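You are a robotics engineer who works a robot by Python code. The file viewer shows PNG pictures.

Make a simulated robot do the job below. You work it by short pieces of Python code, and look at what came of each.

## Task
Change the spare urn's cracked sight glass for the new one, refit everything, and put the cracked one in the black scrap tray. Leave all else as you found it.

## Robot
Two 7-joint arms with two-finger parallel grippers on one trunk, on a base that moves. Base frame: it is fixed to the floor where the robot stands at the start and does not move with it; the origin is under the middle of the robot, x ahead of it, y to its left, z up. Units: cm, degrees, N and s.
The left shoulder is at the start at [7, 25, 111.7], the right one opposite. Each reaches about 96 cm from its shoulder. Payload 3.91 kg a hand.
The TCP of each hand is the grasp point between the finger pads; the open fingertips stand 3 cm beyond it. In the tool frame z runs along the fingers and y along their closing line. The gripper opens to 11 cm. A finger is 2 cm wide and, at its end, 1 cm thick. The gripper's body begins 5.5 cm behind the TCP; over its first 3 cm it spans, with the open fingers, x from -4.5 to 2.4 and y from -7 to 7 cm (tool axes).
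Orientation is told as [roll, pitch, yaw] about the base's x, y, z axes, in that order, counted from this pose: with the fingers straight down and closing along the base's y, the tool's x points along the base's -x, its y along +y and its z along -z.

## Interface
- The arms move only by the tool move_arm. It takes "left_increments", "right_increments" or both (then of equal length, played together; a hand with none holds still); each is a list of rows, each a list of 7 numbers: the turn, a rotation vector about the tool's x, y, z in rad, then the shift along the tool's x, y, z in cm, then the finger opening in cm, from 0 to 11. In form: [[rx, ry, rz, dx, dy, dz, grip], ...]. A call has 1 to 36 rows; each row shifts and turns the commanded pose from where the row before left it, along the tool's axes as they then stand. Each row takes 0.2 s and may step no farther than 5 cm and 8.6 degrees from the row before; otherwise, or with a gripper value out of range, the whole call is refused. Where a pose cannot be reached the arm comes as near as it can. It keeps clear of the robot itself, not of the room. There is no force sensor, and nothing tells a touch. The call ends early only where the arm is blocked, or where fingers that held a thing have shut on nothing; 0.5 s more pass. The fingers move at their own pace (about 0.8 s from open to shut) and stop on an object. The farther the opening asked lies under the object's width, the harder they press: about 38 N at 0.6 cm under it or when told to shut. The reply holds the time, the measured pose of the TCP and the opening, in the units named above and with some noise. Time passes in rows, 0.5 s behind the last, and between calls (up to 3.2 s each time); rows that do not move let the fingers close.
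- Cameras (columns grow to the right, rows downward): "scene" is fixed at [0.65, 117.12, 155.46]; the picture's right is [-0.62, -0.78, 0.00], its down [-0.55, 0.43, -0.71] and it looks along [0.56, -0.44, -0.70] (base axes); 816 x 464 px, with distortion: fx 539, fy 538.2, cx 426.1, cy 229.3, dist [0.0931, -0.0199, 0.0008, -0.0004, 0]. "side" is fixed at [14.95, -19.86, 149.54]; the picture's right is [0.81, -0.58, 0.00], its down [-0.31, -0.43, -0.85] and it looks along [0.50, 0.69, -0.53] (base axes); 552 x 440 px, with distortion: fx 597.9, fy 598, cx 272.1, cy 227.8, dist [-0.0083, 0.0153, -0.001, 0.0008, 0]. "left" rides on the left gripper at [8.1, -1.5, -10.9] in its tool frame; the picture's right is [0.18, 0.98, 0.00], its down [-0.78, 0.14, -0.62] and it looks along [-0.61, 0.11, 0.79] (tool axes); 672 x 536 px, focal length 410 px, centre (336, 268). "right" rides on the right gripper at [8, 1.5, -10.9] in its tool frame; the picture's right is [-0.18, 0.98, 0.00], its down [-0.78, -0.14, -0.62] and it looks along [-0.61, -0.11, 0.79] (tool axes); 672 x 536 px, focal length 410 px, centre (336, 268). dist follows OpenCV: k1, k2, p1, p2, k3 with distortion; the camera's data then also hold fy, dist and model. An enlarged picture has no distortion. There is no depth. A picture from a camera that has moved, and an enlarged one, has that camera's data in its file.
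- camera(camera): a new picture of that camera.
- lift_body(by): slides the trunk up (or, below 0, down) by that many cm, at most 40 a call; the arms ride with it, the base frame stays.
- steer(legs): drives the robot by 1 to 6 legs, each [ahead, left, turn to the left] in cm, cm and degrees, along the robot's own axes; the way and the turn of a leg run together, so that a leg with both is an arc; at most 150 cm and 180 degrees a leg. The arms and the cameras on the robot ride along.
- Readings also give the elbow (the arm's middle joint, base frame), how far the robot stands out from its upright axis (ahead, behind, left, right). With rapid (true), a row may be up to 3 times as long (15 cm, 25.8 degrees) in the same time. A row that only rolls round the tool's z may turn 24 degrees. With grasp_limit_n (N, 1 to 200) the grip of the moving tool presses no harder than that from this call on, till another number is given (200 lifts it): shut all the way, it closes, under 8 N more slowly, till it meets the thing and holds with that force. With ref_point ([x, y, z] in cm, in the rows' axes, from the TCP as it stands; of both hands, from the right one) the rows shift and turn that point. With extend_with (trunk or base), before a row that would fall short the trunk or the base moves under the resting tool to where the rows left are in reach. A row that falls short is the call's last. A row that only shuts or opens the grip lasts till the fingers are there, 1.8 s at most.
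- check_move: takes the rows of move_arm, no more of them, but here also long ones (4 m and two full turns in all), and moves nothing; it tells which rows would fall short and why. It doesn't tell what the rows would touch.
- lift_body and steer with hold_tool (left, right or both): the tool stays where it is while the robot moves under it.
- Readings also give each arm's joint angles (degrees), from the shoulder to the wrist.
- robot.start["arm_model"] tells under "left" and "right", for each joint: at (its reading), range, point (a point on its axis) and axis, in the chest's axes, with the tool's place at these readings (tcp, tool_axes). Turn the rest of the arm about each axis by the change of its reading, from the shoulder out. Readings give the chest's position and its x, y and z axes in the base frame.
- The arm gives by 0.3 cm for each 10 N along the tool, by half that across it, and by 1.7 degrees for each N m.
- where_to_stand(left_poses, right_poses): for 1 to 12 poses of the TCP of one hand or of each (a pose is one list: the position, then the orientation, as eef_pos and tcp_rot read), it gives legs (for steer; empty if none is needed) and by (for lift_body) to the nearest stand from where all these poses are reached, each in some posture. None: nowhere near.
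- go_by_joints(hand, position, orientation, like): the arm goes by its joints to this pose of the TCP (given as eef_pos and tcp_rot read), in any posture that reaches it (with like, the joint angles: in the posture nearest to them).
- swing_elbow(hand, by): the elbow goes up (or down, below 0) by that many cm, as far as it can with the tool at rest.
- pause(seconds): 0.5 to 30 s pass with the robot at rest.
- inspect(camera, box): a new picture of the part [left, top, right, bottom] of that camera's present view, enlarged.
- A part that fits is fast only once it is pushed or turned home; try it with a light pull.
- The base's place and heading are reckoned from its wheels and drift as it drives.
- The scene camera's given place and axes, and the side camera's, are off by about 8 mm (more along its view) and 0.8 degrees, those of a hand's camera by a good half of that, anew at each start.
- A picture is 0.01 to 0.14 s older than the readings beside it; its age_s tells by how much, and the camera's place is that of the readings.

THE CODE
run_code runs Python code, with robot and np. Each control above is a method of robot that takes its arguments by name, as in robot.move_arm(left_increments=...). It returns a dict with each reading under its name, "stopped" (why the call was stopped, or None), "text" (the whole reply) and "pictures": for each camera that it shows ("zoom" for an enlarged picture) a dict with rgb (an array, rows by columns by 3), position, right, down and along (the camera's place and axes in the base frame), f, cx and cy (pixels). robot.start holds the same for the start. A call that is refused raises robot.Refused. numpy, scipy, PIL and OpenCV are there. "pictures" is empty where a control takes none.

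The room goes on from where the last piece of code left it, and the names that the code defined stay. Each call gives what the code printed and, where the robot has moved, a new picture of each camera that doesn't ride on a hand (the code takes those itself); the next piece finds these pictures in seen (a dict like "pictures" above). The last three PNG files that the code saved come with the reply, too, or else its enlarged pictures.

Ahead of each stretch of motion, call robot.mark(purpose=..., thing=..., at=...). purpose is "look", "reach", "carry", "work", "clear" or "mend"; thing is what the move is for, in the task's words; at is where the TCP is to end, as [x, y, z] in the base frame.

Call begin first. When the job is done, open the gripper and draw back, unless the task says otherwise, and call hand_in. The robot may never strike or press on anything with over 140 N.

Request:
begin()

```text
The code runs in /workdir/runs/start0.
time: 0.0
left_eef_pos: [34.74, 52.37, 113.94]
left_tcp_rot: [-0.1, 0.1, 0.0]
left_gripper_width: 11.02
left_joint angles: [32.1, 118.8, -15.9, 116.1, 120.2, -95.5, 15.6]
left_elbow: [-1.22, 60.29, 128.58]
right_eef_pos: [56.64, 2.97, 110.07]
right_tcp_rot: [-0.1, 0.1, 0.0]
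right_gripper_width: 10.96
right_joint angles: [95.1, 10.5, -70.1, 85.7, -86.3, 111.0, -103.3]
right_elbow: [46.54, -30.53, 115.97]
trunk travel left (down, up): [-55.2, 38.8]
robot x, y, heading: [0.11, 0.03, -0.0]
stands out: [61.4, 29.0, 68.6, 37.9]
chest position: [0.29, 0.18, 111.57]
chest axes: [[1.0, 0.0, -0.0029], [0.0, 1.0, -0.0018], [0.0029, 0.0018, 1.0]]
at 0 s; pictures: scene, side
```

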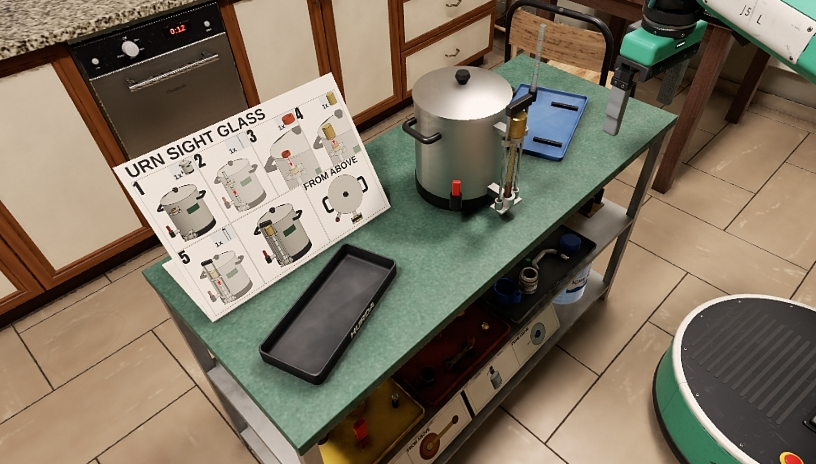

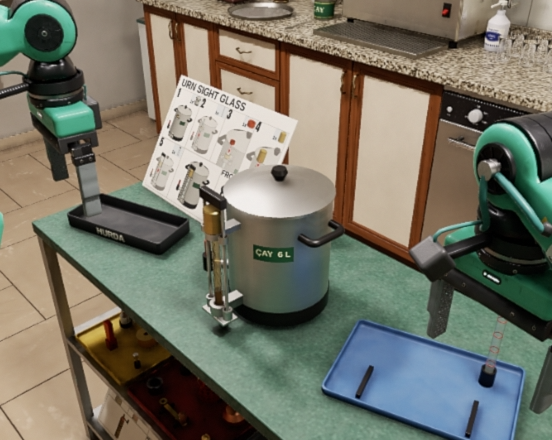

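```python
from PIL import Image
import cv2
def save(p,name):
    Image.fromarray(np.asarray(p['rgb']).astype(np.uint8)).save(name)
def insp(cam,box,name):
    r=robot.inspect(camera=cam,box=box)
    p=r['pictures']['zoom']; save(p,name); return p
z1=insp('scene',[105,65,400,330],'a.png')
z2=insp('scene',[460,60,570,230],'b.png')
z3=insp('side',[170,170,290,345],'c.png')
print(z1['rgb'].shape,{k:v for k,v in z1.items() if k!='rgb'})
print(robot.start.keys())
print(robot.start['arm_model'])
```

```text
(459, 816, 3) {'position': array([  0.65, 117.12, 155.46]), 'right': array([-0.6202, -0.7844,  0.    ]), 'down': array([-0.5491,  0.4342, -0.7141]), 'along': array([ 0.5601, -0.4429, -0.7001]), 'f': 938.3, 'cx': 701.8, 'cy': 284.1, 'age_s': 0.026}
dict_keys(['stopped', 'text', 'time', 'left_eef_pos', 'left_tcp_rot', 'left_gripper_width', 'left_joint angles', 'left_elbow', 'right_eef_pos', 'right_tcp_rot', 'right_gripper_width', 'right_joint angles', 'right_elbow', 'trunk travel left (down, up)', 'robot x, y, heading', 'stands out', 'chest position', 'chest axes', 'pictures', 'arm_model'])
{'left': {'at': [32.15, 118.8, -15.93, 116.1, 120.2, -95.49, 15.55], 'range': [[-66.0, 170.0], [-23.0, 147.0], [-147.0, 147.0], [2.0, 144.0], [-164.0, 164.0], [-115.0, 115.0], [-172.0, 172.0]], 'point': [[6.67, 17.24, 0.08], [6.67, 24.8, 0.1], [3.58, 35.3, 5.0], [-1.75, 60.09, 17.07], [9.97, 58.61, 19.25], [34.08, 51.89, 21.76], [34.11, 51.91, 16.26]], 'axis': [[0.0, -1.0, -0.0018], [0.8451, -0.001, 0.5346], [0.2575, -0.8756, -0.4086], [0.2186, 0.4647, -0.858], [-0.9585, 0.267, -0.0996], [-0.268, -0.9634, -0.0039], [-0.0049, -0.0027, 1.0]], 'slides': [False, False, False, False, False, False, False], 'tcp': [34.18, 51.94, 2.76], 'tool_axes': [[-1.0, -0.0002, -0.0049], [-0.0002, 1.0, 0.0027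], [0.0049, 0.0027, -1.0]]}, 'right': {'at': [95.15, 10.5, -70.1, 85.68, -86.34, 111.03, -103.26], 'range': [[-66.0, 170.0], [-23.0, 147.0], [-147.0, 147.0], [2.0, 144.0], [-164.0, 164.0], [-115.0, 115.0], [-172.0, 172.0]], 'point': [[6.67, -17.64, 0.02], [6.67, -25.2, 0.01], [18.42, -27.39, 1.1], [46.11, -30.65, 4.35], [50.56, -20.41, 8.77], [55.9, 2.43, 17.88], [55.93, 2.44, 12.39]], 'axis': [[0.0, -1.0, -0.0018], [0.0927, 0.0018, -0.9957], [0.979, -0.1824, 0.0908], [-0.1489, -0.3364, 0.9299], [0.2124, 0.9075, 0.3623], [-0.9733, 0.2294, -0.0042], [0.0049, 0.0026, -1.0]], 'slides': [False, False, False, False, False, False, False], 'tcp': [55.99, 2.48, -1.11], 'tool_axes': [[-1.0, 0.0001, -0.0049], [0.0001, 1.0, 0.0026], [0.0049, 0.0026, -1.0]]}}
at 0 s; pictures: a.png, b.png, c.png
```

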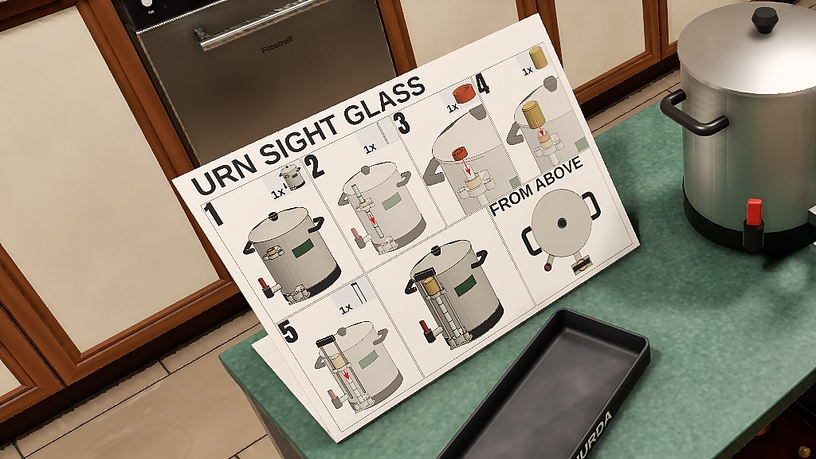

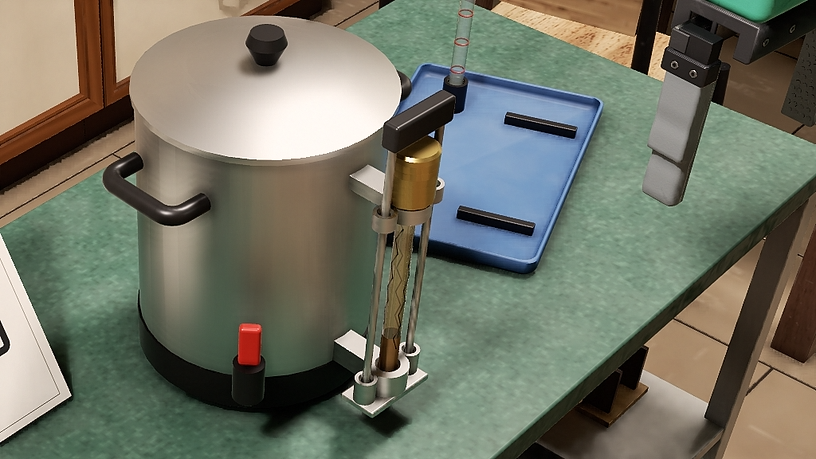

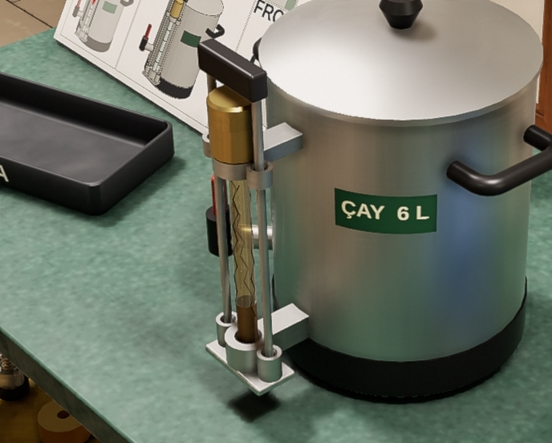

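```python
z=insp('scene',[125,125,275,255],'a.png')
z=insp('scene',[245,85,365,195],'b.png')
z=insp('scene',[175,195,325,315],'c.png')
```

```text
at 0 s; pictures: a.png, b.png, c.png
```

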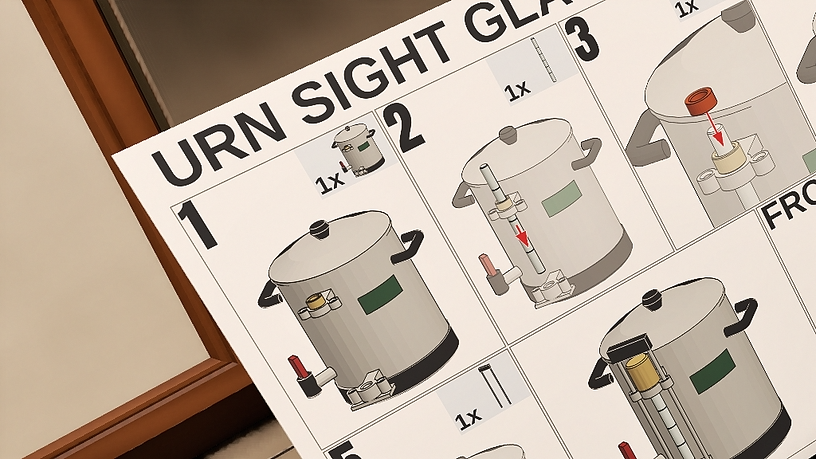

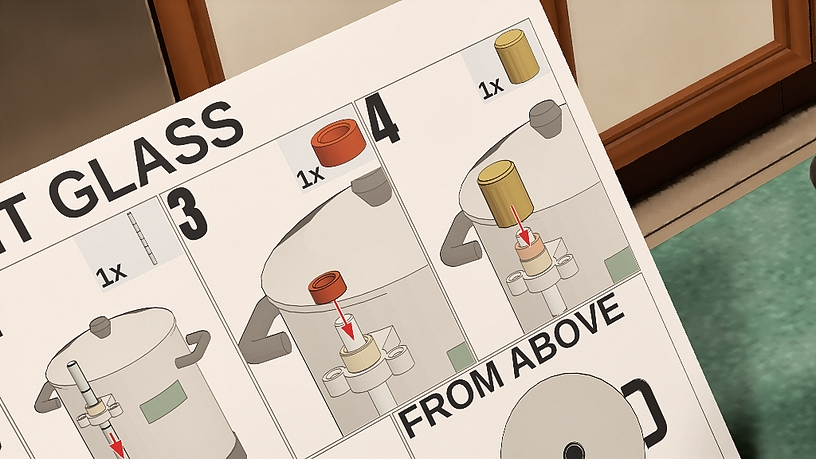

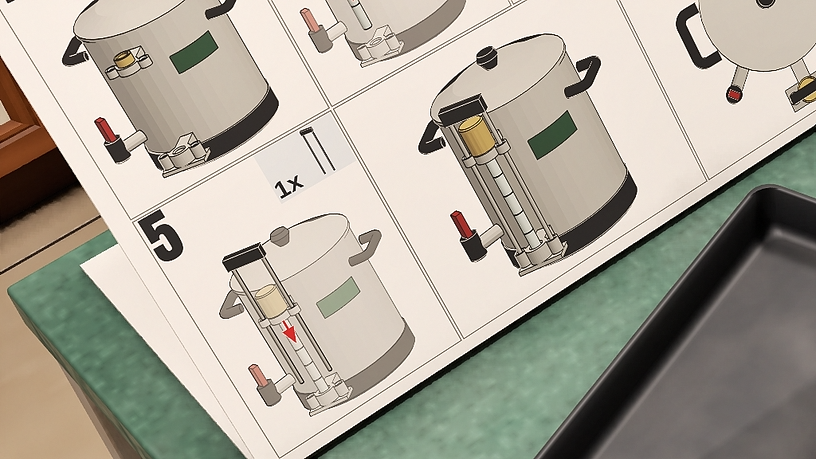

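```python
z4=insp('side',[310,290,540,440],'a.png')
def cam(c,name=None):
    p=robot.camera(camera=c)['pictures'][c]
    if name: save(p,name)
    return p
pl=cam('left','b.png'); pr=cam('right','c.png')
for p in (pl,pr): print({k:v for k,v in p.items() if k!='rgb'})
for k,p in robot.start['pictures'].items(): print(k,{k:v for k,v in p.items() if k!='rgb'})
```

```text
{'position': array([ 26.69,  50.92, 125.01]), 'right': array([-0.179 ,  0.9839, -0.0012]), 'down': array([0.7759, 0.1418, 0.6147]), 'along': array([ 0.6049,  0.1091, -0.7888]), 'f': 409.8, 'cx': 336.0, 'cy': 268.0, 'age_s': 0.037}
{'position': array([ 48.59,   4.4 , 121.21]), 'right': array([ 1.778e-01,  9.841e-01, -5.000e-04]), 'down': array([ 0.776 , -0.1399,  0.615 ]), 'along': array([ 0.6051, -0.1097, -0.7885]), 'f': 409.8, 'cx': 336.0, 'cy': 268.0, 'age_s': 0.042}
scene {'position': array([  0.65, 117.12, 155.46]), 'right': array([-0.6202, -0.7844,  0.    ]), 'down': array([-0.5491,  0.4342, -0.7141]), 'along': array([ 0.5601, -0.4429, -0.7001]), 'f': 539.0, 'cx': 426.1, 'cy': 229.3, 'fy': 538.2, 'dist': array([ 0.0931, -0.0199,  0.0008, -0.0004,  0.    ]), 'model': 'radial', 'age_s': 0.026}
right {'position': array([ 48.59,   4.4 , 121.21]), 'right': array([ 1.778e-01,  9.841e-01, -5.000e-04]), 'down': array([ 0.776 , -0.1399,  0.615 ]), 'along': array([ 0.6051, -0.1097, -0.7885]), 'f': 409.8, 'cx': 336.0, 'cy': 268.0, 'age_s': 0.042}
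left {'position': array([ 26.69,  50.92, 125.01]), 'right': array([-0.179 ,  0.9839, -0.0012]), 'down': array([0.7759, 0.1418, 0.6147]), 'along': array([ 0.6049,  0.1091, -0.7888]), 'f': 409.8, 'cx': 336.0, 'cy': 268.0, 'age_s': 0.037}
side {'position': array([ 14.95, -19.86, 149.54]), 'right': array([ 0.8124, -0.583 ,  0.    ]), 'down': array([-0.3062, -0.4266, -0.851 ]), 'along': array([ 0.4962,  0.6914, -0.5251]), 'f': 597.9, 'cx': 272.1, 'cy': 227.8, 'fy': 598.0, 'dist': array([-0.0083,  0.0153, -0.001 ,  0.0008,  0.    ]), 'model': 'radial', 'age_s': 0.033}
at 0 s; pictures: a.png, b.png, c.png
```

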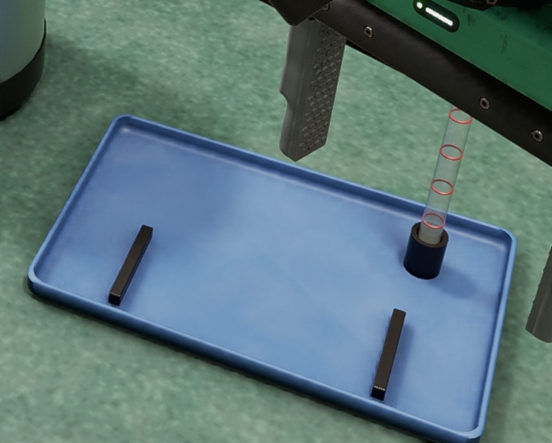

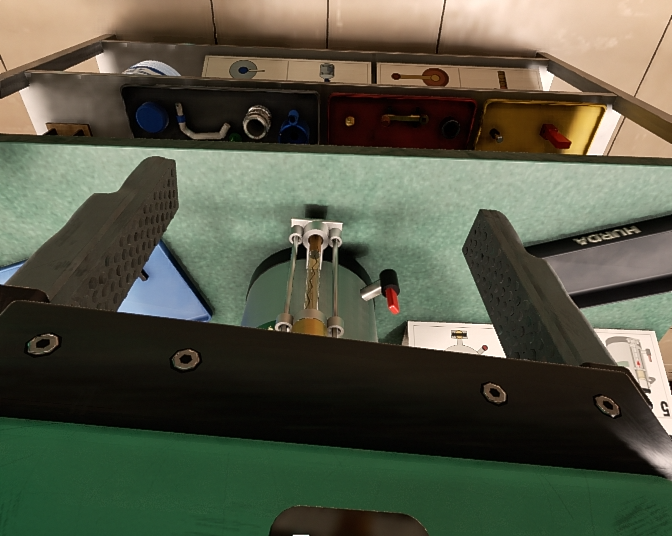

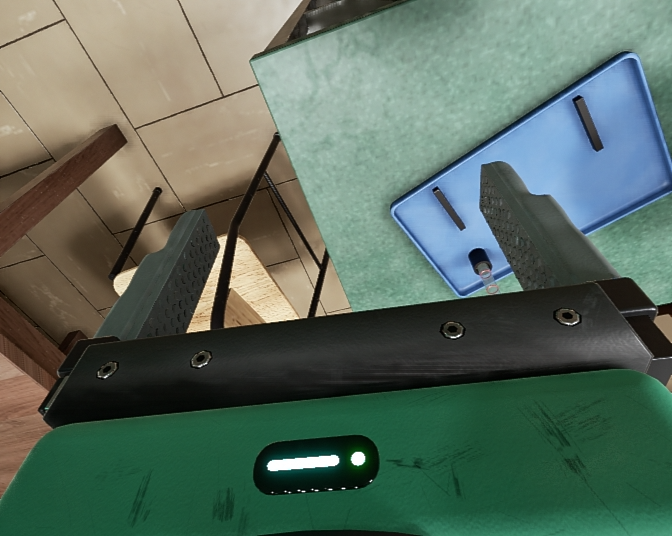

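```python
def ray(p,uv):
    u,v=uv
    if 'dist' in p and p.get('dist') is not None:
        K=np.array([[p['f'],0,p['cx']],[0,p.get('fy',p['f']),p['cy']],[0,0,1.]])
        x,y=cv2.undistortPoints(np.array([[[u,v]]],float),K,np.array(p['dist']))[0,0]
    else:
        x=(u-p['cx'])/p['f']; y=(v-p['cy'])/p['f']
    d=np.array(p['along'])+x*np.array(p['right'])+y*np.array(p['down'])
    return np.array(p['position'],float),d/np.linalg.norm(d)
def tri(*obs):
    A=np.zeros((3,3));b=np.zeros(3);rs=[]
    for p,uv in obs:
        o,d=ray(p,uv);M=np.eye(3)-np.outer(d,d);A+=M;b+=M@o;rs.append((o,M))
    X=np.linalg.solve(A,b)
    return X.round(2),[round(float(np.linalg.norm(M@(X-o))),2) for o,M in rs]
def onz(p,uv,z):
    o,d=ray(p,uv);return (o+d*(z-o[2])/d[2]).round(2)
def proj(p,X):
    d=np.array(X,float)-p['position']
    x=d@p['right']/(d@p['along']);y=d@p['down']/(d@p['along'])
    if p.get('dist') is not None:
        k1,k2,p1,p2,k3=p['dist'];r2=x*x+y*y;s=1+k1*r2+k2*r2*r2
        x,y=x*s+2*p1*x*y+p2*(r2+2*x*x),y*s+p1*(r2+2*y*y)+2*p2*x*y
    return np.array([p['cx']+p['f']*x,p['cy']+p.get('fy',p['f'])*y])
sc_top=insp('scene',[480,80,556,156],'a.png')
sd_top=insp('side',[172,175,262,248],'b.png')
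l_0=insp('left',[240,200,400,345],'c.png')
for p in (sc_top,sd_top,l_0): print(p['f'],p['cx'],p['cy'])
```

```text
3275.7 -146.9 902.2
3626.4 610.3 320.3
1514.8 395.1 251.4
at 0 s; pictures: a.png, b.png, c.png
```

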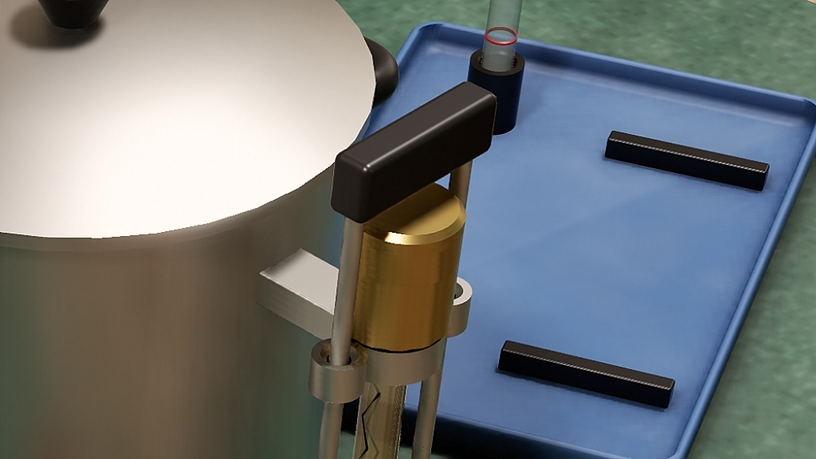

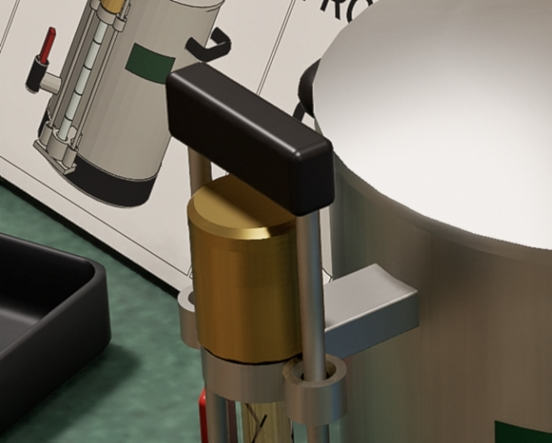

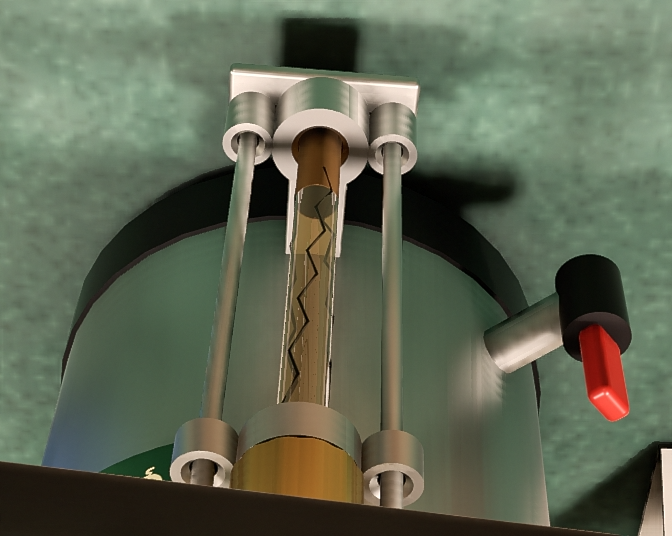

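```python
sc_bot=insp('scene',[470,150,546,226],'a.png')
sd_bot=insp('side',[180,265,270,338],'b.png')
sc_new=insp('scene',[490,15,610,165],'c.png')
```

```text
at 0 s; pictures: a.png, b.png, c.png
```

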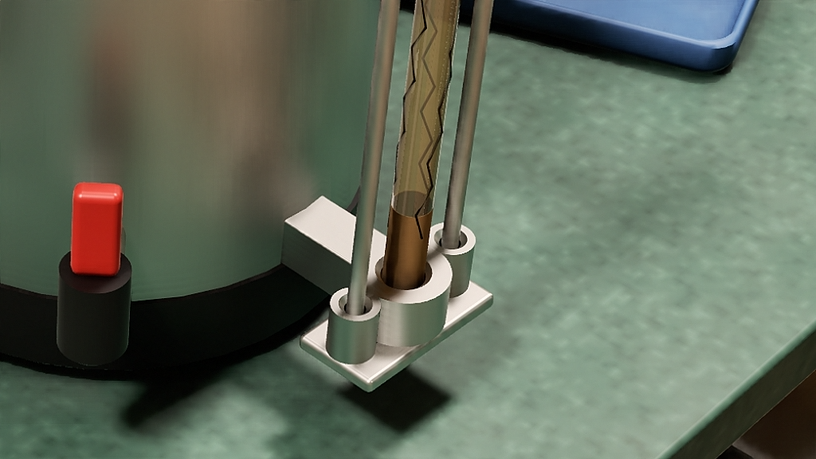

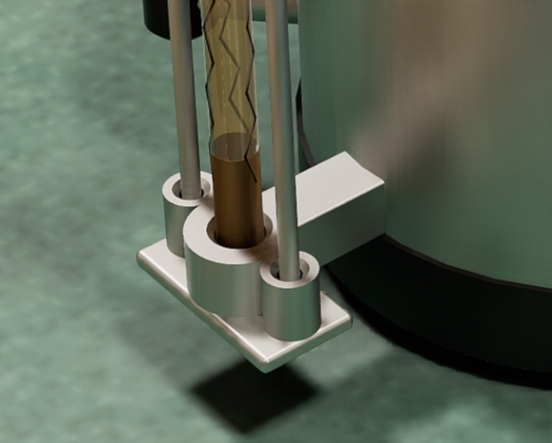

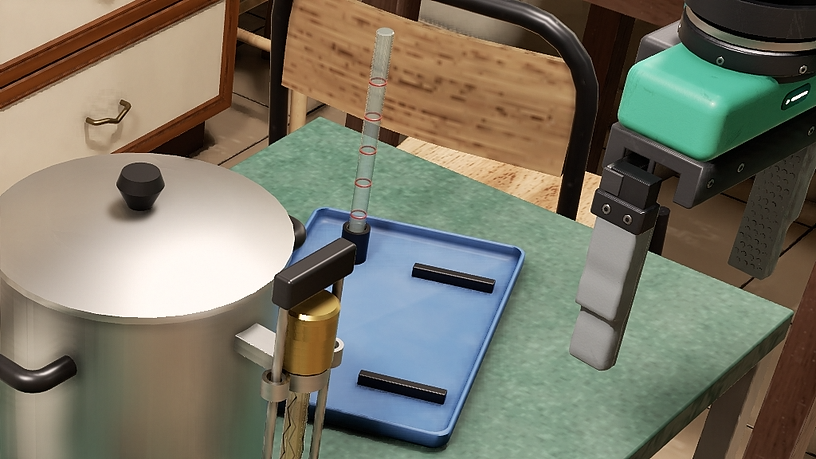

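```python
S0=robot.start['pictures']['scene'];D0=robot.start['pictures']['side']
print('lower socket top',tri((sc_bot,(407,270)),(sd_bot,(240,229)),(l_0,(320,148))))
print('lower left ring',tri((sc_bot,(355,303)),(sd_bot,(190,186)),(l_0,(392,153))))
print('lower right ring',tri((sc_bot,(451,237)),(sd_bot,(290,269)),(l_0,(247,143))))
print('upper left ring',tri((sc_top,(339,353)),(l_0,(392,485))))
print('upper right ring',tri((sc_top,(447,291)),(sd_top,(315,370)),(l_0,(203,471))))
print('cap top',tri((sc_top,(413,207)),(sd_top,(245,202))))
print('handle top ctr',tri((sc_top,(415,125)),(sd_top,(250,108))))
print('handle top left end',tri((sc_top,(350,160)),(sd_top,(186,70))))
print('handle top right end',tri((sc_top,(481,90)),(sd_top,(315,147))))
print('plate corner FL',tri((sc_bot,(368,383)),(sd_bot,(138,254)),(l_0,(419,85))))
print('plate corner FR',tri((sc_bot,(493,295)),(sd_bot,(266,364)),(l_0,(231,68))))
print('holder top',tri((sc_top,(497,62)),(z4,(429,235))))
print('holder top',tri((sc_top,(497,62)),(z4,(429,235)),(pr,(482,266))))
print('rest A near',tri((sc_top,(767,166)),(z4,(380,389)),(pr,(436,188))))
print('rest A far',tri((sc_top,(610,134)),(z4,(399,311)),(pr,(462,229))))
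print('rest B near',tri((sc_top,(673,383)),(z4,(115,295)),(pr,(580,97))))
print('rest B far',tri((sc_top,(504,345)),(z4,(147,227)),(pr,(599,150))))
print('knob',tri((z2,(266,35)),(D0,(279,169))))
print('table corner',tri((sc_new,(793,313)),(pr,(251,61))))
```

```text
lower socket top (array([55.34, 52.89, 83.36]), [0.59, 0.39, 0.73])
lower left ring (array([55.15, 55.38, 83.39]), [0.57, 0.35, 0.69])
lower right ring (array([55.6 , 50.51, 83.34]), [0.62, 0.36, 0.71])
upper left ring (array([54.68, 55.82, 98.84]), [0.45, 0.45])
upper right ring (array([55.64, 50.64, 98.21]), [0.54, 0.29, 0.62])
cap top (array([ 55.41,  52.69, 102.49]), [0.24, 0.24])
handle top ctr (array([ 55.74,  52.75, 105.12]), [0.21, 0.21])
handle top left end (array([ 55.49,  55.59, 105.13]), [0.24, 0.24])
handle top right end (array([ 55.91,  49.88, 105.17]), [0.17, 0.17])
plate corner FL (array([53.61, 55.99, 81.24]), [0.57, 0.39, 0.68])
plate corner FR (array([54.13, 49.6 , 81.21]), [0.64, 0.38, 0.73])
holder top (array([83.03, 15.9 , 81.28]), [0.47, 0.47])
holder top (array([82.63, 16.23, 81.36]), [0.68, 0.51, 0.61])
rest A near (array([71.58, 11.02, 79.64]), [0.58, 0.72, 0.65])
rest A far (array([77.64, 14.15, 79.5 ]), [0.57, 0.6, 0.45])
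rest B near (array([64.02, 25.54, 79.33]), [0.33, 0.49, 0.25])
rest B far (array([70.06, 28.73, 79.19]), [0.36, 0.46, 0.12])
knob (array([ 69.46,  53.9 , 104.91]), [0.22, 0.22])
table corner (array([54.69, -5.05, 79.5 ]), [0.62, 0.62])
at 0 s; pictures: none, as the robot has not moved
```

```python
sc_blk=insp('scene',[245,230,415,395],'a.png')
sd_blk=insp('side',[20,150,210,300],'b.png')
r_tray=insp('right',[380,40,672,310],'c.png')
for n,uv in dict(fl=(301,452),bl=(141,271),fr=(677,115),br=(523,55)).items(): print('table',n,onz(S0,uv,78.2))
for uv in [(258,349),(322,379),(399,261),(343,241)]: print('black',onz(S0,uv,81))
for uv in [(28,275),(122,112),(520,232),(478,440)]: print('blue',onz(z4,uv,79.3))
for uv in [(668,350),(690,310),(740,294),(800,300),(690,420),(730,462)]: print('base',onz(S0,uv,25),onz(S0,uv,30))
o,d=ray(sc_new,(385,32)); 
t=((np.array([83.0,15.9])-o[:2])@d[:2])/(d[:2]@d[:2]); print('new top',o+t*d)
```

```text
table fl [ 38.01 110.22  78.2 ]
table bl [ 86.61 116.59  78.2 ]
table fr [55.52 -7.68 78.2 ]
table br [103.2   -1.12  78.2 ]
black [ 55.45 107.88  81.  ]
black [ 44.46 102.7   81.  ]
black [56.73 79.2  81.  ]
black [67.62 84.57 81.  ]
blue [60.08 29.71 79.3 ]
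blue [76.21 38.15 79.3 ]
blue [89.55 13.32 79.3 ]
blue [73.06  4.79 79.3 ]
base [26.08 11.69 25.  ] [25.11 15.73 30.  ]
base [30.23 -5.3  25.  ] [29.1  -0.61 30.  ]
base [ 24.77 -22.18  25.  ] [ 23.85 -16.84  30.  ]
base [ 13.27 -33.49  25.  ] [ 12.79 -27.72  30.  ]
base [11.19 25.15 25.  ] [10.79 28.67 30.  ]
base [ 0.04 27.07 25.  ] [ 0.06 30.52 30.  ]
new top [83.32851673 16.1690542  98.83793285]
at 0 s; pictures: a.png, b.png, c.png
```

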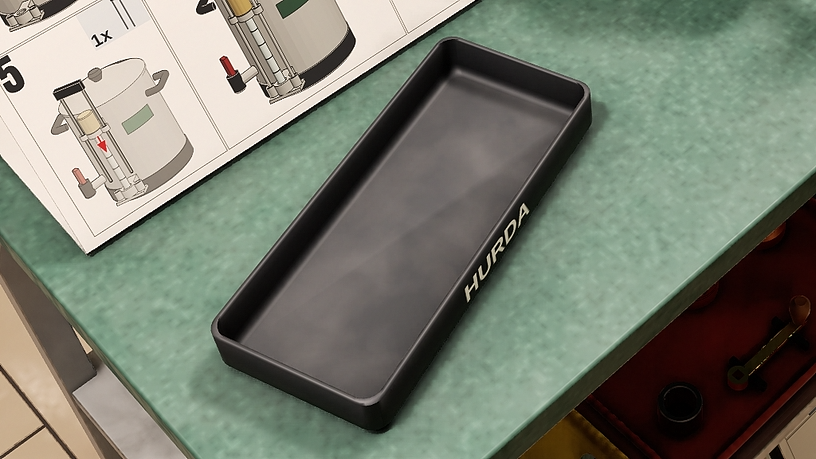

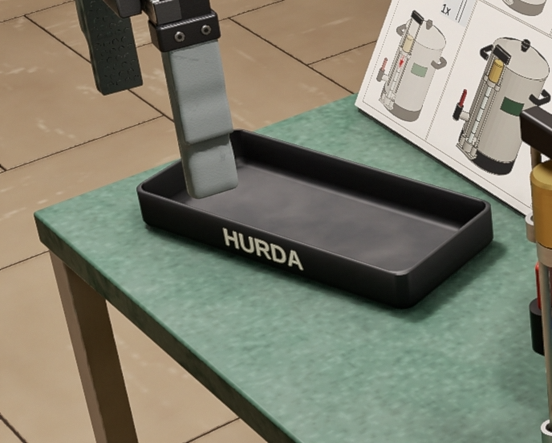

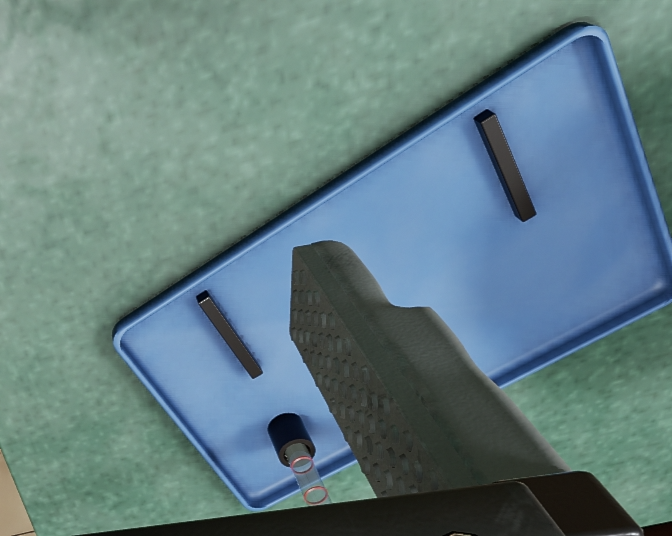

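```python
from scipy.spatial.transform import Rotation as Rot, Slerp
from scipy.optimize import least_squares
R0=np.diag([-1.,1,-1])
def Rm(rpy): return Rot.from_euler('xyz',rpy,degrees=True).as_matrix()@R0
def rpy(R): return Rot.from_matrix(R@R0.T).as_euler('xyz',degrees=True)
def Rzy(z,y):
    z=np.array(z,float);z/=np.linalg.norm(z);y=np.array(y,float);y-=z*(y@z);y/=np.linalg.norm(y)
    return np.c_[np.cross(y,z),y,z]
AM=robot.start['arm_model']
def fk(h,q,chest):
    m=AM[h];R=np.eye(3);t=np.zeros(3);pts=[]
    for i in range(7):
        p=np.array(m['point'][i]);a=np.array(m['axis'][i]);a/=np.linalg.norm(a)
        pts.append(R@p+t+chest)
        Ri=Rot.from_rotvec(a*np.radians(q[i]-m['at'][i])).as_matrix()
        t=t+R@(p-Ri@p);R=R@Ri
    return R@np.array(m['tcp'])+t+chest,R@np.array(m['tool_axes']).T,pts
def ik(h,P,R,q0,chest):
    rg=np.array(AM[h]['range']);q=np.clip(np.array(q0,float),rg[:,0]+1,rg[:,1]-1);qq=q.copy()
    def f(q):
        p,r,_=fk(h,q,chest)
        return np.r_[p-P,30*Rot.from_matrix(r@R.T).as_rotvec(),0.002*(q-qq),0.05*((q-rg.mean(1))/(np.ptp(rg,axis=1)/2))**4]
    s=least_squares(f,q,bounds=(rg[:,0],rg[:,1]))
    return s.x,np.linalg.norm(s.fun[:6])
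def sim(h,poses,q0,chest,n=5):
    q=np.array(q0,float);p,r,_=fk(h,q,chest)
    for name,P,R in poses:
        sl=Slerp([0,1],Rot.from_matrix([r,R]));em=0
        for s in np.linspace(0,1,n+1)[1:]:
            q,e=ik(h,p+(np.array(P)-p)*s,sl(s).as_matrix(),q,chest);em=max(em,e)
        p,r=np.array(P,float),R
        print(h,name,q.round(0),round(em,2),'elbow',fk(h,q,chest)[2][3].round(0))
    return q
YAW=5.0
ex=np.array([np.cos(np.radians(YAW)),np.sin(np.radians(YAW)),0]);ey=np.array([-ex[1],ex[0],0]);ez=np.array([0,0,1.])
for ch in ([10.3,15.2,111.6],[8.3,22.2,111.6]):
  ch=np.array(ch);print(ch)
  for a in (0,30,50):
    for sg in (1,-1):
        R=Rzy(ey*np.sin(np.radians(a))-ez*np.cos(np.radians(a)),sg*ex)
        P=np.array([55.6,52.9,104.2])-2.2*R[:,2]
        print(a,sg,'toolx',R[:,0].round(2))
        sim('right',[('g',P,R),('up',P+[0,0,20],R)],robot.start['right_joint angles'],ch)
  Rd=Rm([0,0,YAW]);Rh=Rm([0,-70,YAW])
  sim('left',[('cap',[55.4,52.9,104],Rd),('tray',[70,24,83],Rd),('old',[53.4,52.9,101],Rh),('old up',[53.4,52.9,121],Rh),('blk',[60,85,82],Rm([0,20,-62])),('new',[83,16,101],Rd),('ins',[55.4,52.9,123],Rd),('ins2',[55.4,52.9,103],Rd)],robot.start['left_joint angles'],ch)
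```

```text
[ 10.3  15.2 111.6]
0 1 toolx [-0.09  1.    0.  ]
right g [109. -23. -90.  64. -71.  84.  -8.] 7.32 elbow [ 51.   7. 124.]
right up [131. -23. -90.  51. -50.  91. -17.] 9.24 elbow [ 44.   7. 135.]
0 -1 toolx [ 0.09 -1.   -0.  ]
right g [ 104.  -23.  -83.   70.  -83.   88. -172.] 9.47 elbow [ 52.   7. 120.]
right up [ 118.  -23.  -70.   61.  -74.   99. -172.] 12.79 elbow [ 48.   7. 129.]
30 1 toolx [-0.08  0.86  0.5 ]
right g [ 97. -21. -80.  67. -84.  70.  -7.] 0.0 elbow [ 53.   6. 116.]
right up [128. -23. -90.  48. -43.  73. -21.] 0.53 elbow [ 45.   7. 134.]
30 -1 toolx [ 0.08 -0.86 -0.5 ]
right g [  98.  -18.  -82.   77.  -90.   66. -172.] 4.68 elbow [ 54.   4. 117.]
right up [ 106.  -23.  -58.   65.  -90.   86. -172.] 7.02 elbow [ 51.   7. 123.]
50 1 toolx [-0.06  0.64  0.77]
right g [ 85. -13. -75.  79. -94.  55.  -5.] 0.0 elbow [ 55.   1. 109.]
right up [106. -16. -67.  66. -76.  64.  -8.] 0.0 elbow [ 53.   3. 123.]
50 -1 toolx [ 0.06 -0.64 -0.77]
right g [  97.  -10.  -89.   85.  -90.   40. -172.] 3.0 elbow [ 56.  -1. 117.]
right up [ 102.  -15.  -63.   76.  -90.   65. -172.] 4.72 elbow [ 54.   2. 120.]
left cap [-16. 127.  16. 120. 120. -70.  40.] 0.0 elbow [ 26.  72. 135.]
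left tray [-66. 147.  49. 107. 103. -51.  69.] 9.54 elbow [ 49.  60. 125.]
left old [-34.  70.  31. 144.  24. -53.  58.] 5.26 elbow [ 11.  78. 100.]
left old up [  49.   48.   11.  144.   51. -115.   35.] 5.55 elbow [38. 70. 96.]
left blk [  26.   65.  -18.   80.   48. -104.  -67.] 0.0 elbow [26. 76. 97.]
left new [  87.    3.  -67.   53.   73. -106.   51.] 0.0 elbow [ 57.  41. 110.]
left ins [ 136.   64. -100.  104.  119. -115.   50.] 0.0 elbow [ 31.  75. 125.]
left ins2 [ 123.   74. -110.  120.  103.  -95.   51.] 0.0 elbow [ 28.  78. 118.]
[  8.3  22.2 111.6]
0 1 toolx [-0.09  1.    0.  ]
right g [108. -23. -90.  60. -72.  91. -12.] 1.69 elbow [ 49.  14. 123.]
right up [130. -23. -90.  46. -52.  99. -21.] 4.18 elbow [ 43.  14. 135.]
0 -1 toolx [ 0.09 -1.   -0.  ]
right g [  97.  -22.  -77.   71.  -90.  100. -172.] 7.19 elbow [ 51.  14. 117.]
right up [ 111.  -23.  -60.   62.  -84.  112. -172.] 10.24 elbow [ 48.  14. 125.]
30 1 toolx [-0.08  0.86  0.5 ]
right g [ 95. -10. -79.  78. -84.  72.  -6.] 0.0 elbow [ 54.   6. 115.]
right up [114. -15. -71.  60. -68.  83. -13.] 0.0 elbow [ 49.   9. 128.]
30 -1 toolx [ 0.08 -0.86 -0.5 ]
right g [  96.   -9.  -81.   86.  -90.   68. -172.] 4.66 elbow [ 54.   5. 116.]
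right up [ 102.  -16.  -55.   74.  -90.   91. -172.] 6.52 elbow [ 52.   9. 121.]
50 1 toolx [-0.06  0.64  0.77]
right g [ 83.  -3. -73.  88. -93.  57.  -7.] 0.0 elbow [ 55.   1. 107.]
right up [102.  -8. -63.  75. -77.  67.  -8.] 0.0 elbow [ 53.   4. 121.]
50 -1 toolx [ 0.06 -0.64 -0.77]
right g [  97.   -1.  -89.   94.  -90.   40. -172.] 3.47 elbow [ 55.  -1. 117.]
right up [  98.   -8.  -59.   84.  -90.   69. -172.] 4.83 elbow [ 54.   4. 118.]
left cap [-25. 135.  26. 119. 124. -66.  47.] 0.0 elbow [ 29.  75. 137.]
left tray [-66. 147.  52. 108. 103. -49.  71.] 15.12 elbow [ 47.  67. 125.]
left old [-32. 132.   8. 144.   2. -64. 132.] 7.42 elbow [ 31.  76. 134.]
left old up [ 15. 147.   4. 144.  51. -35. 110.] 6.44 elbow [  8.  69. 145.]
left blk [-53. 128.   6.  86. 107. -57. -48.] 0.0 elbow [ 36.  78. 125.]
left new [-66. 147.  70.  96. 108. -62.  63.] 22.13 elbow [ 47.  67. 125.]
left ins [ -40.  125.   72.  104.  123. -107.   54.] 13.92 elbow [ 31.  78. 130.]
left ins2 [-45. 121.  52. 120. 110. -82.  57.] 0.0 elbow [ 31.  81. 126.]
at 0 s; pictures: none, as the robot has not moved
```

```python
def ikbest(h,P,R,chest,th,q0):
    Rz=Rot.from_euler('z',th,degrees=True).as_matrix()
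    Pl=Rz.T@(np.array(P,float)-chest);Rl=Rz.T@R
    rg=np.array(AM[h]['range'])
    def f(q):
        p,r,_=fk(h,q,np.zeros(3))
        m=np.minimum(q-rg[:,0],rg[:,1]-q)
        return np.r_[p-Pl,30*Rot.from_matrix(r@Rl.T).as_rotvec(),0.3*np.exp(-m/20)]
    s=least_squares(f,q0,bounds=(rg[:,0],rg[:,1]),max_nfev=60)
    q=s.x;m=np.minimum(q-rg[:,0],rg[:,1]-q)
    return q,np.linalg.norm(s.fun[:6]),m.min(),Rz@fk(h,q,np.zeros(3))[2][3]+chest
a=45;Rg=Rzy(ey*np.sin(np.radians(a))-ez*np.cos(np.radians(a)),ex);Pg=np.array([55.6,52.9,104.2])-2.2*Rg[:,2]
Rh=Rm([0,-65,-30]);Ph=np.array([55.4,52.9,100.5])-2.6*Rh[:,2]
LP=[('cap',[55.4,52.9,104],Rd),('tray',[70,24,83],Rd),('old',Ph,Rh),('old up',Ph+[0,0,19],Rh),('blk',[60,85,82],Rm([0,25,-62])),('new',[83,16,101],Rd),('ins',[55.4,52.9,123],Rd)]
for b in ([8,16,111.6,0],[9,16,120,5],[10,20,120,0],[10,14,120,10]):
    print(b);ch=np.array(b[:3],float)
    for n,P,R in [('g',Pg,Rg),('up',Pg+[0,0,19],Rg)]:
        q,e,m,el=ikbest('right',P,R,ch,b[3],[95,0,-70,80,-86,60,-8]);print('  R',n,q.round(0),round(e,2),round(m),el.round(0))
    for n,P,R in LP:
        q,e,m,el=ikbest('left',P,R,ch,b[3],[70,60,-50,100,90,-80,20]);print('  L',n,q.round(0),round(e,2),round(m),el.round(0))
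lp=[list(np.round(P,1))+list(rpy(R).round(1)) for n,P,R in LP];rp=[list(np.round(P,1))+list(rpy(Rg).round(1)) for P in (Pg,Pg+[0,0,19])]
print(robot.where_to_stand(left_poses=np.array(lp).tolist(),right_poses=np.array(rp).tolist())['text'])
```

```text
[8, 16, 111.6, 0]
  R g [ 99. -12. -89.  74. -73.  47. -11.] 0.0 11 [ 53.   1. 118.]
  R up [121. -15. -89.  60. -45.  56. -21.] 0.0 8 [ 47.   3. 131.]
  L cap [ 124.   70. -112.  117.  105.  -94.   50.] 0.0 21 [ 28.  78. 120.]
  L tray [  89.   24. -103.   87.   90.  -76.   68.] 0.0 39 [ 52.  55. 111.]
  L old [ 27. 115. -46. 136. 105.   2. -11.] 0.01 8 [  9.  78. 126.]
  L old up [ 94.  99. -62. 130. 105. -50.   7.] 0.0 14 [ 10.  81. 112.]
  L blk [  86.   73. -104.   77.   72.  -87.  -54.] 0.0 28 [ 28.  78. 110.]
  L new [ 102.    0. -105.   43.  109.  -89.   46.] 0.0 23 [ 54.  39. 120.]
  L ins [ 149.   58. -120.  101.  123. -106.   44.] 0.0 9 [ 27.  74. 131.]
[9, 16, 120, 5]
  R g [ 88.  -6. -89.  82. -90.  46.  -3.] 0.0 17 [ 57.   1. 119.]
  R up [111.  -7. -88.  75. -63.  50.  -9.] 0.0 16 [ 54.   1. 135.]
  L cap [ 108.   65. -107.  117.   97.  -86.   51.] 0.0 27 [ 28.  78. 126.]
  L tray [  78.   16. -100.   79.   81.  -75.   65.] 0.0 39 [ 51.  54. 112.]
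  L old [ 43.  96. -67. 133.  37.  -7.  42.] 0.0 11 [  9.  81. 122.]
  L old up [ 82.  97. -67. 134.  97. -36.   5.] 0.0 10 [  7.  81. 121.]
  L blk [  74.   62. -100.   69.   70.  -80.  -53.] 0.0 35 [ 30.  77. 114.]
  L new [ 93.  -7. -99.  39. 100. -86.  45.] 0.0 16 [ 53.  38. 122.]
  L ins [ 137.   58. -116.  108.  117.  -98.   46.] 0.0 17 [ 27.  76. 136.]
[10, 20, 120, 0]
  R g [ 88.  -6. -89.  86. -89.  46.  -4.] 0.0 17 [ 56.   1. 119.]
  R up [113.  -6. -88.  80. -60.  49. -11.] 0.0 17 [ 53.   1. 135.]
  L cap [ 109.   69. -107.  124.   96.  -87.   59.] 0.0 20 [ 32.  82. 125.]
  L tray [  79.   19. -101.   84.   81.  -74.   72.] 0.0 41 [ 54.  56. 112.]
  L old [ 48. 102. -76. 140.  -4. -12.  83.] 0.01 4 [ 12.  84. 125.]
  L old up [ 91. 103. -73. 141.  91. -38.  15.] 0.01 3 [  9.  84. 121.]
  L blk [ 72.  71. -99.  81.  69. -81. -46.] 0.0 34 [ 31.  82. 115.]
  L new [  94.   -2. -101.   47.  101.  -85.   52.] 0.0 21 [ 57.  42. 123.]
  L ins [ 140.   62. -115.  114.  118.  -99.   54.] 0.0 16 [ 30.  79. 135.]
[10, 14, 120, 10]
  R g [ 88.  -3. -89.  85. -94.  46.   3.] 0.0 20 [ 60.   1. 119.]
  R up [111.  -3. -88.  78. -67.  50.  -3.] 0.0 20 [ 57.   1. 134.]
  L cap [ 108.   60. -108.  114.   97.  -85.   48.] 0.0 30 [ 27.  76. 126.]
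  L tray [  78.   13. -100.   78.   81.  -75.   62.] 0.0 36 [ 49.  53. 112.]
  L old [ 35.  91. -55. 130.  73. -10.   5.] 0.0 14 [  7.  79. 120.]
  L old up [ 70.  92. -55. 131. 101. -36.   0.] 0.0 13 [  6.  79. 121.]
  L blk [  75.   55. -100.   64.   70.  -79.  -57.] 0.0 36 [ 30.  75. 114.]
  L new [ 92. -12. -97.  36.  98. -87.  42.] 0.01 11 [ 52.  37. 121.]
  L ins [ 135.   54. -115.  105.  118.  -96.   42.] 0.0 19 [ 25.  73. 137.]
legs: [[15.0, 15.0, 0.0]]
by: 20.0
at 0 s; pictures: scene, side
```

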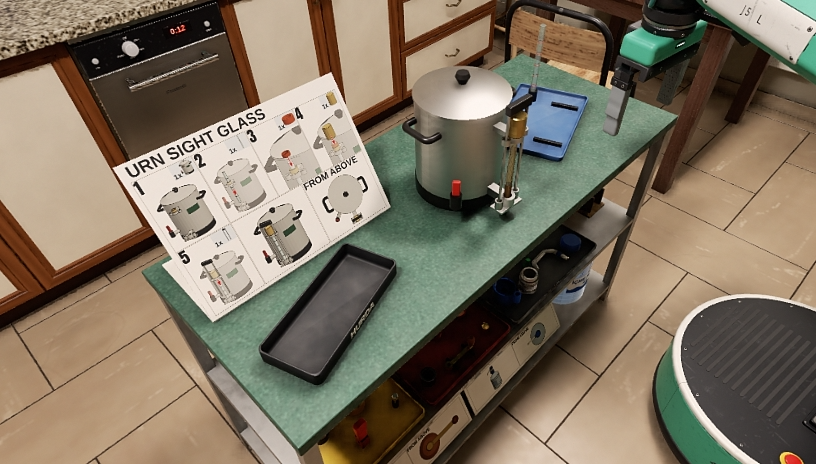

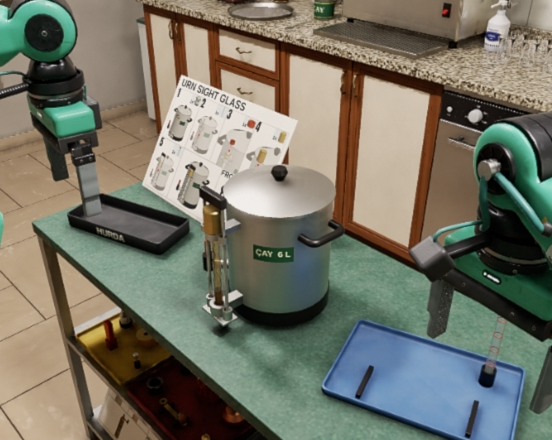

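```python
lf1=insp('left',[60,140,260,320],'a.png')
lf2=insp('left',[420,195,620,375],'b.png')
sdf=insp('side',[25,110,135,220],'c.png')
def rel(p,P,R):
    return dict(position=R.T@(p['position']-P),right=R.T@p['right'],down=R.T@p['down'],along=R.T@p['along'],f=p['f'],cx=p['cx'],cy=p['cy'])
st=robot.start
PL=np.array(st['left_eef_pos']);RL=Rm(st['left_tcp_rot'])
for p,s in ((lf1,-1),(lf2,1)):
    q=rel(p,PL,RL);print(q)
    for X in ([1,5.5*s,3],[-1,5.5*s,3],[1,5.5*s,0],[-1,5.5*s,0]): print(X,proj(q,X).round(1))
for X in ([1,-5.5,3],[-1,-5.5,3],[1,-6.5,3],[-1,-6.5,3],[1,5.5,3],[-1,5.5,3]): print(X,proj(sdf,PL+RL@X).round(1))
r=robot.camera(camera='left');print(r['text'])
```

```text
{'position': array([  8.06930852,  -1.46929403, -11.05338568]), 'right': array([ 1.78997633e-01,  9.83901141e-01, -2.04818933e-04]), 'down': array([-0.77482596,  0.14072457, -0.61629981]), 'along': array([-0.60627579,  0.1104747 ,  0.78755143]), 'f': 1220.2, 'cx': 860.1, 'cy': 381.2}
[1, -5.5, 3] [431.7  74.2]
[-1, -5.5, 3] [436.8 214.6]
[1, -5.5, 0] [351.1 196.2]
[-1, -5.5, 0] [364.2 350. ]
{'position': array([  8.06930852,  -1.46929403, -11.05338568]), 'right': array([ 1.78997633e-01,  9.83901141e-01, -2.04818933e-04]), 'down': array([-0.77482596,  0.14072457, -0.61629981]), 'along': array([-0.60627579,  0.1104747 ,  0.78755143]), 'f': 1220.2, 'cx': -211.9, 'cy': 217.4}
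[1, 5.5, 3] [211.   50.7]
[-1, 5.5, 3] [156.3 171.4]
[1, 5.5, 0] [283.7 186. ]
[-1, 5.5, 0] [214.4 314.8]
[1, -5.5, 3] [298.9 430. ]
[-1, -5.5, 3] [359.5 411.5]
[1, -6.5, 3] [310.6 443.3]
[-1, -6.5, 3] [371.7 424.4]
[1, 5.5, 3] [182.4 299.1]
[-1, 5.5, 3] [239.  283.8]
taken
at 0 s; pictures: a.png, b.png, c.png
```

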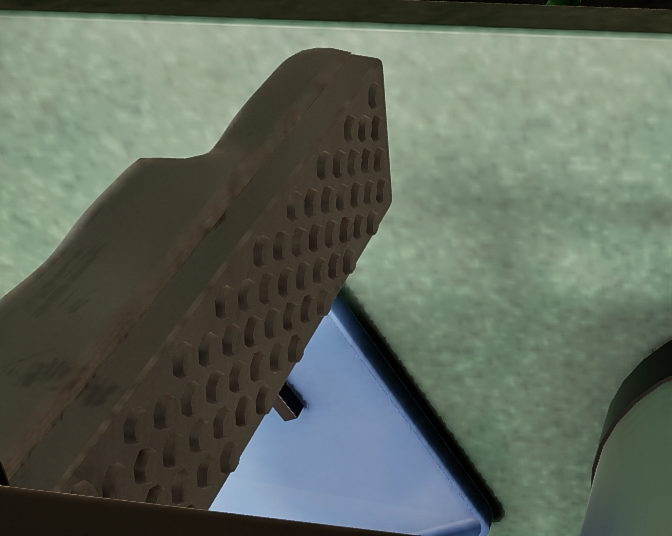

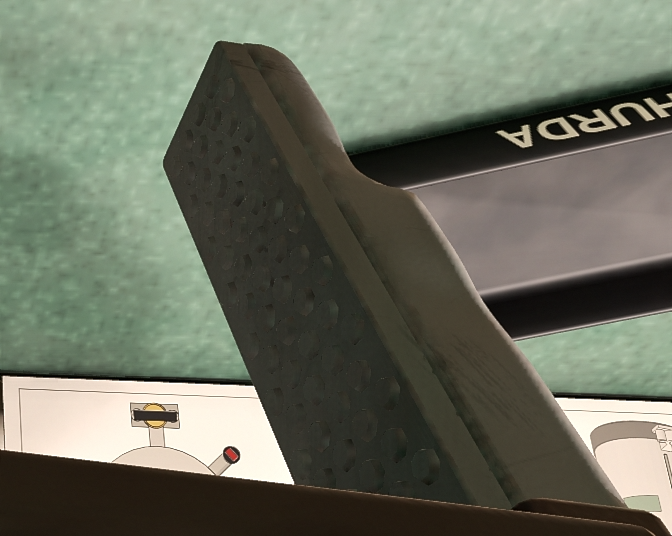

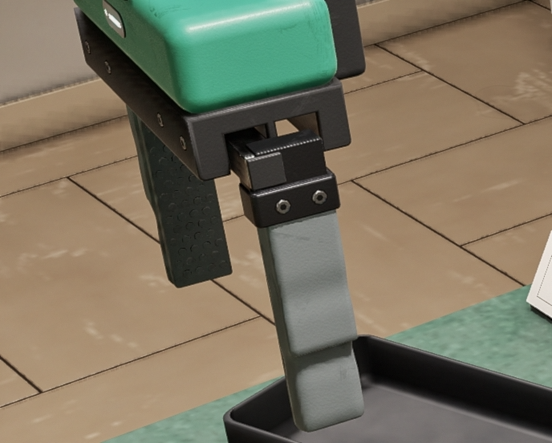

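```python
rf1=insp('right',[70,195,270,375],'rf1.png')
rf2=insp('right',[440,140,640,320],'rf2.png')
robot.mark(purpose='reach',thing='sight glass guard on the urn',at=[66.3,27.7,118])
r=robot.lift_body(by=8);print(r['text'])
r=robot.steer(legs=[[12.3,14.0,10]]);print(r['text'])
last=r
pl1=cam('left','b.png');pr1=cam('right','c.png')
```

```text
time: 1.5
left_eef_pos: [34.92, 52.36, 121.95]
left_tcp_rot: [-0.1, 0.1, 0.0]
left_gripper_width: 11.02
left_joint angles: [32.2, 118.7, -16.0, 116.1, 120.2, -95.6, 15.5]
left_elbow: [-1.43, 60.53, 136.53]
right_eef_pos: [56.65, 2.92, 118.09]
right_tcp_rot: [-0.1, 0.1, 0.0]
right_gripper_width: 10.96
right_joint angles: [95.1, 10.5, -70.1, 85.6, -86.4, 111.1, -103.3]
right_elbow: [46.45, -30.62, 124.04]
trunk travel left (down, up): [-63.2, 30.8]
robot x, y, heading: [0.11, 0.03, -0.0]
stands out: [61.5, 29.0, 68.6, 37.8]
chest position: [0.37, 0.2, 119.6]
chest axes: [[1.0, 0.0, -0.0032], [0.0, 1.0, -0.0019], [0.0032, 0.0019, 1.0]]
time: 3.2
left_eef_pos: [35.8, 72.49, 122.09]
left_tcp_rot: [0.1, -0.1, 10.4]
left_gripper_width: 11.02
left_joint angles: [32.4, 118.9, -15.9, 116.3, 120.3, -95.6, 15.7]
left_elbow: [-1.22, 74.03, 136.65]
right_eef_pos: [66.39, 27.86, 118.29]
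right_tcp_rot: [0.2, -0.1, 10.4]
right_gripper_width: 10.96
right_joint angles: [95.1, 10.7, -70.0, 86.0, -86.3, 111.1, -103.2]
right_elbow: [62.47, -6.81, 123.95]
trunk travel left (down, up): [-63.2, 30.8]
robot x, y, heading: [11.44, 14.98, 10.2]
stands out: [61.1, 29.0, 68.3, 38.3]
chest position: [11.33, 15.1, 119.52]
chest axes: [[0.9834, 0.1813, -0.0015], [-0.1813, 0.9834, 0.0005], [0.0015, -0.0002, 1.0]]
at 3 s; pictures: scene, side, rf2.png, b.png, c.png
```

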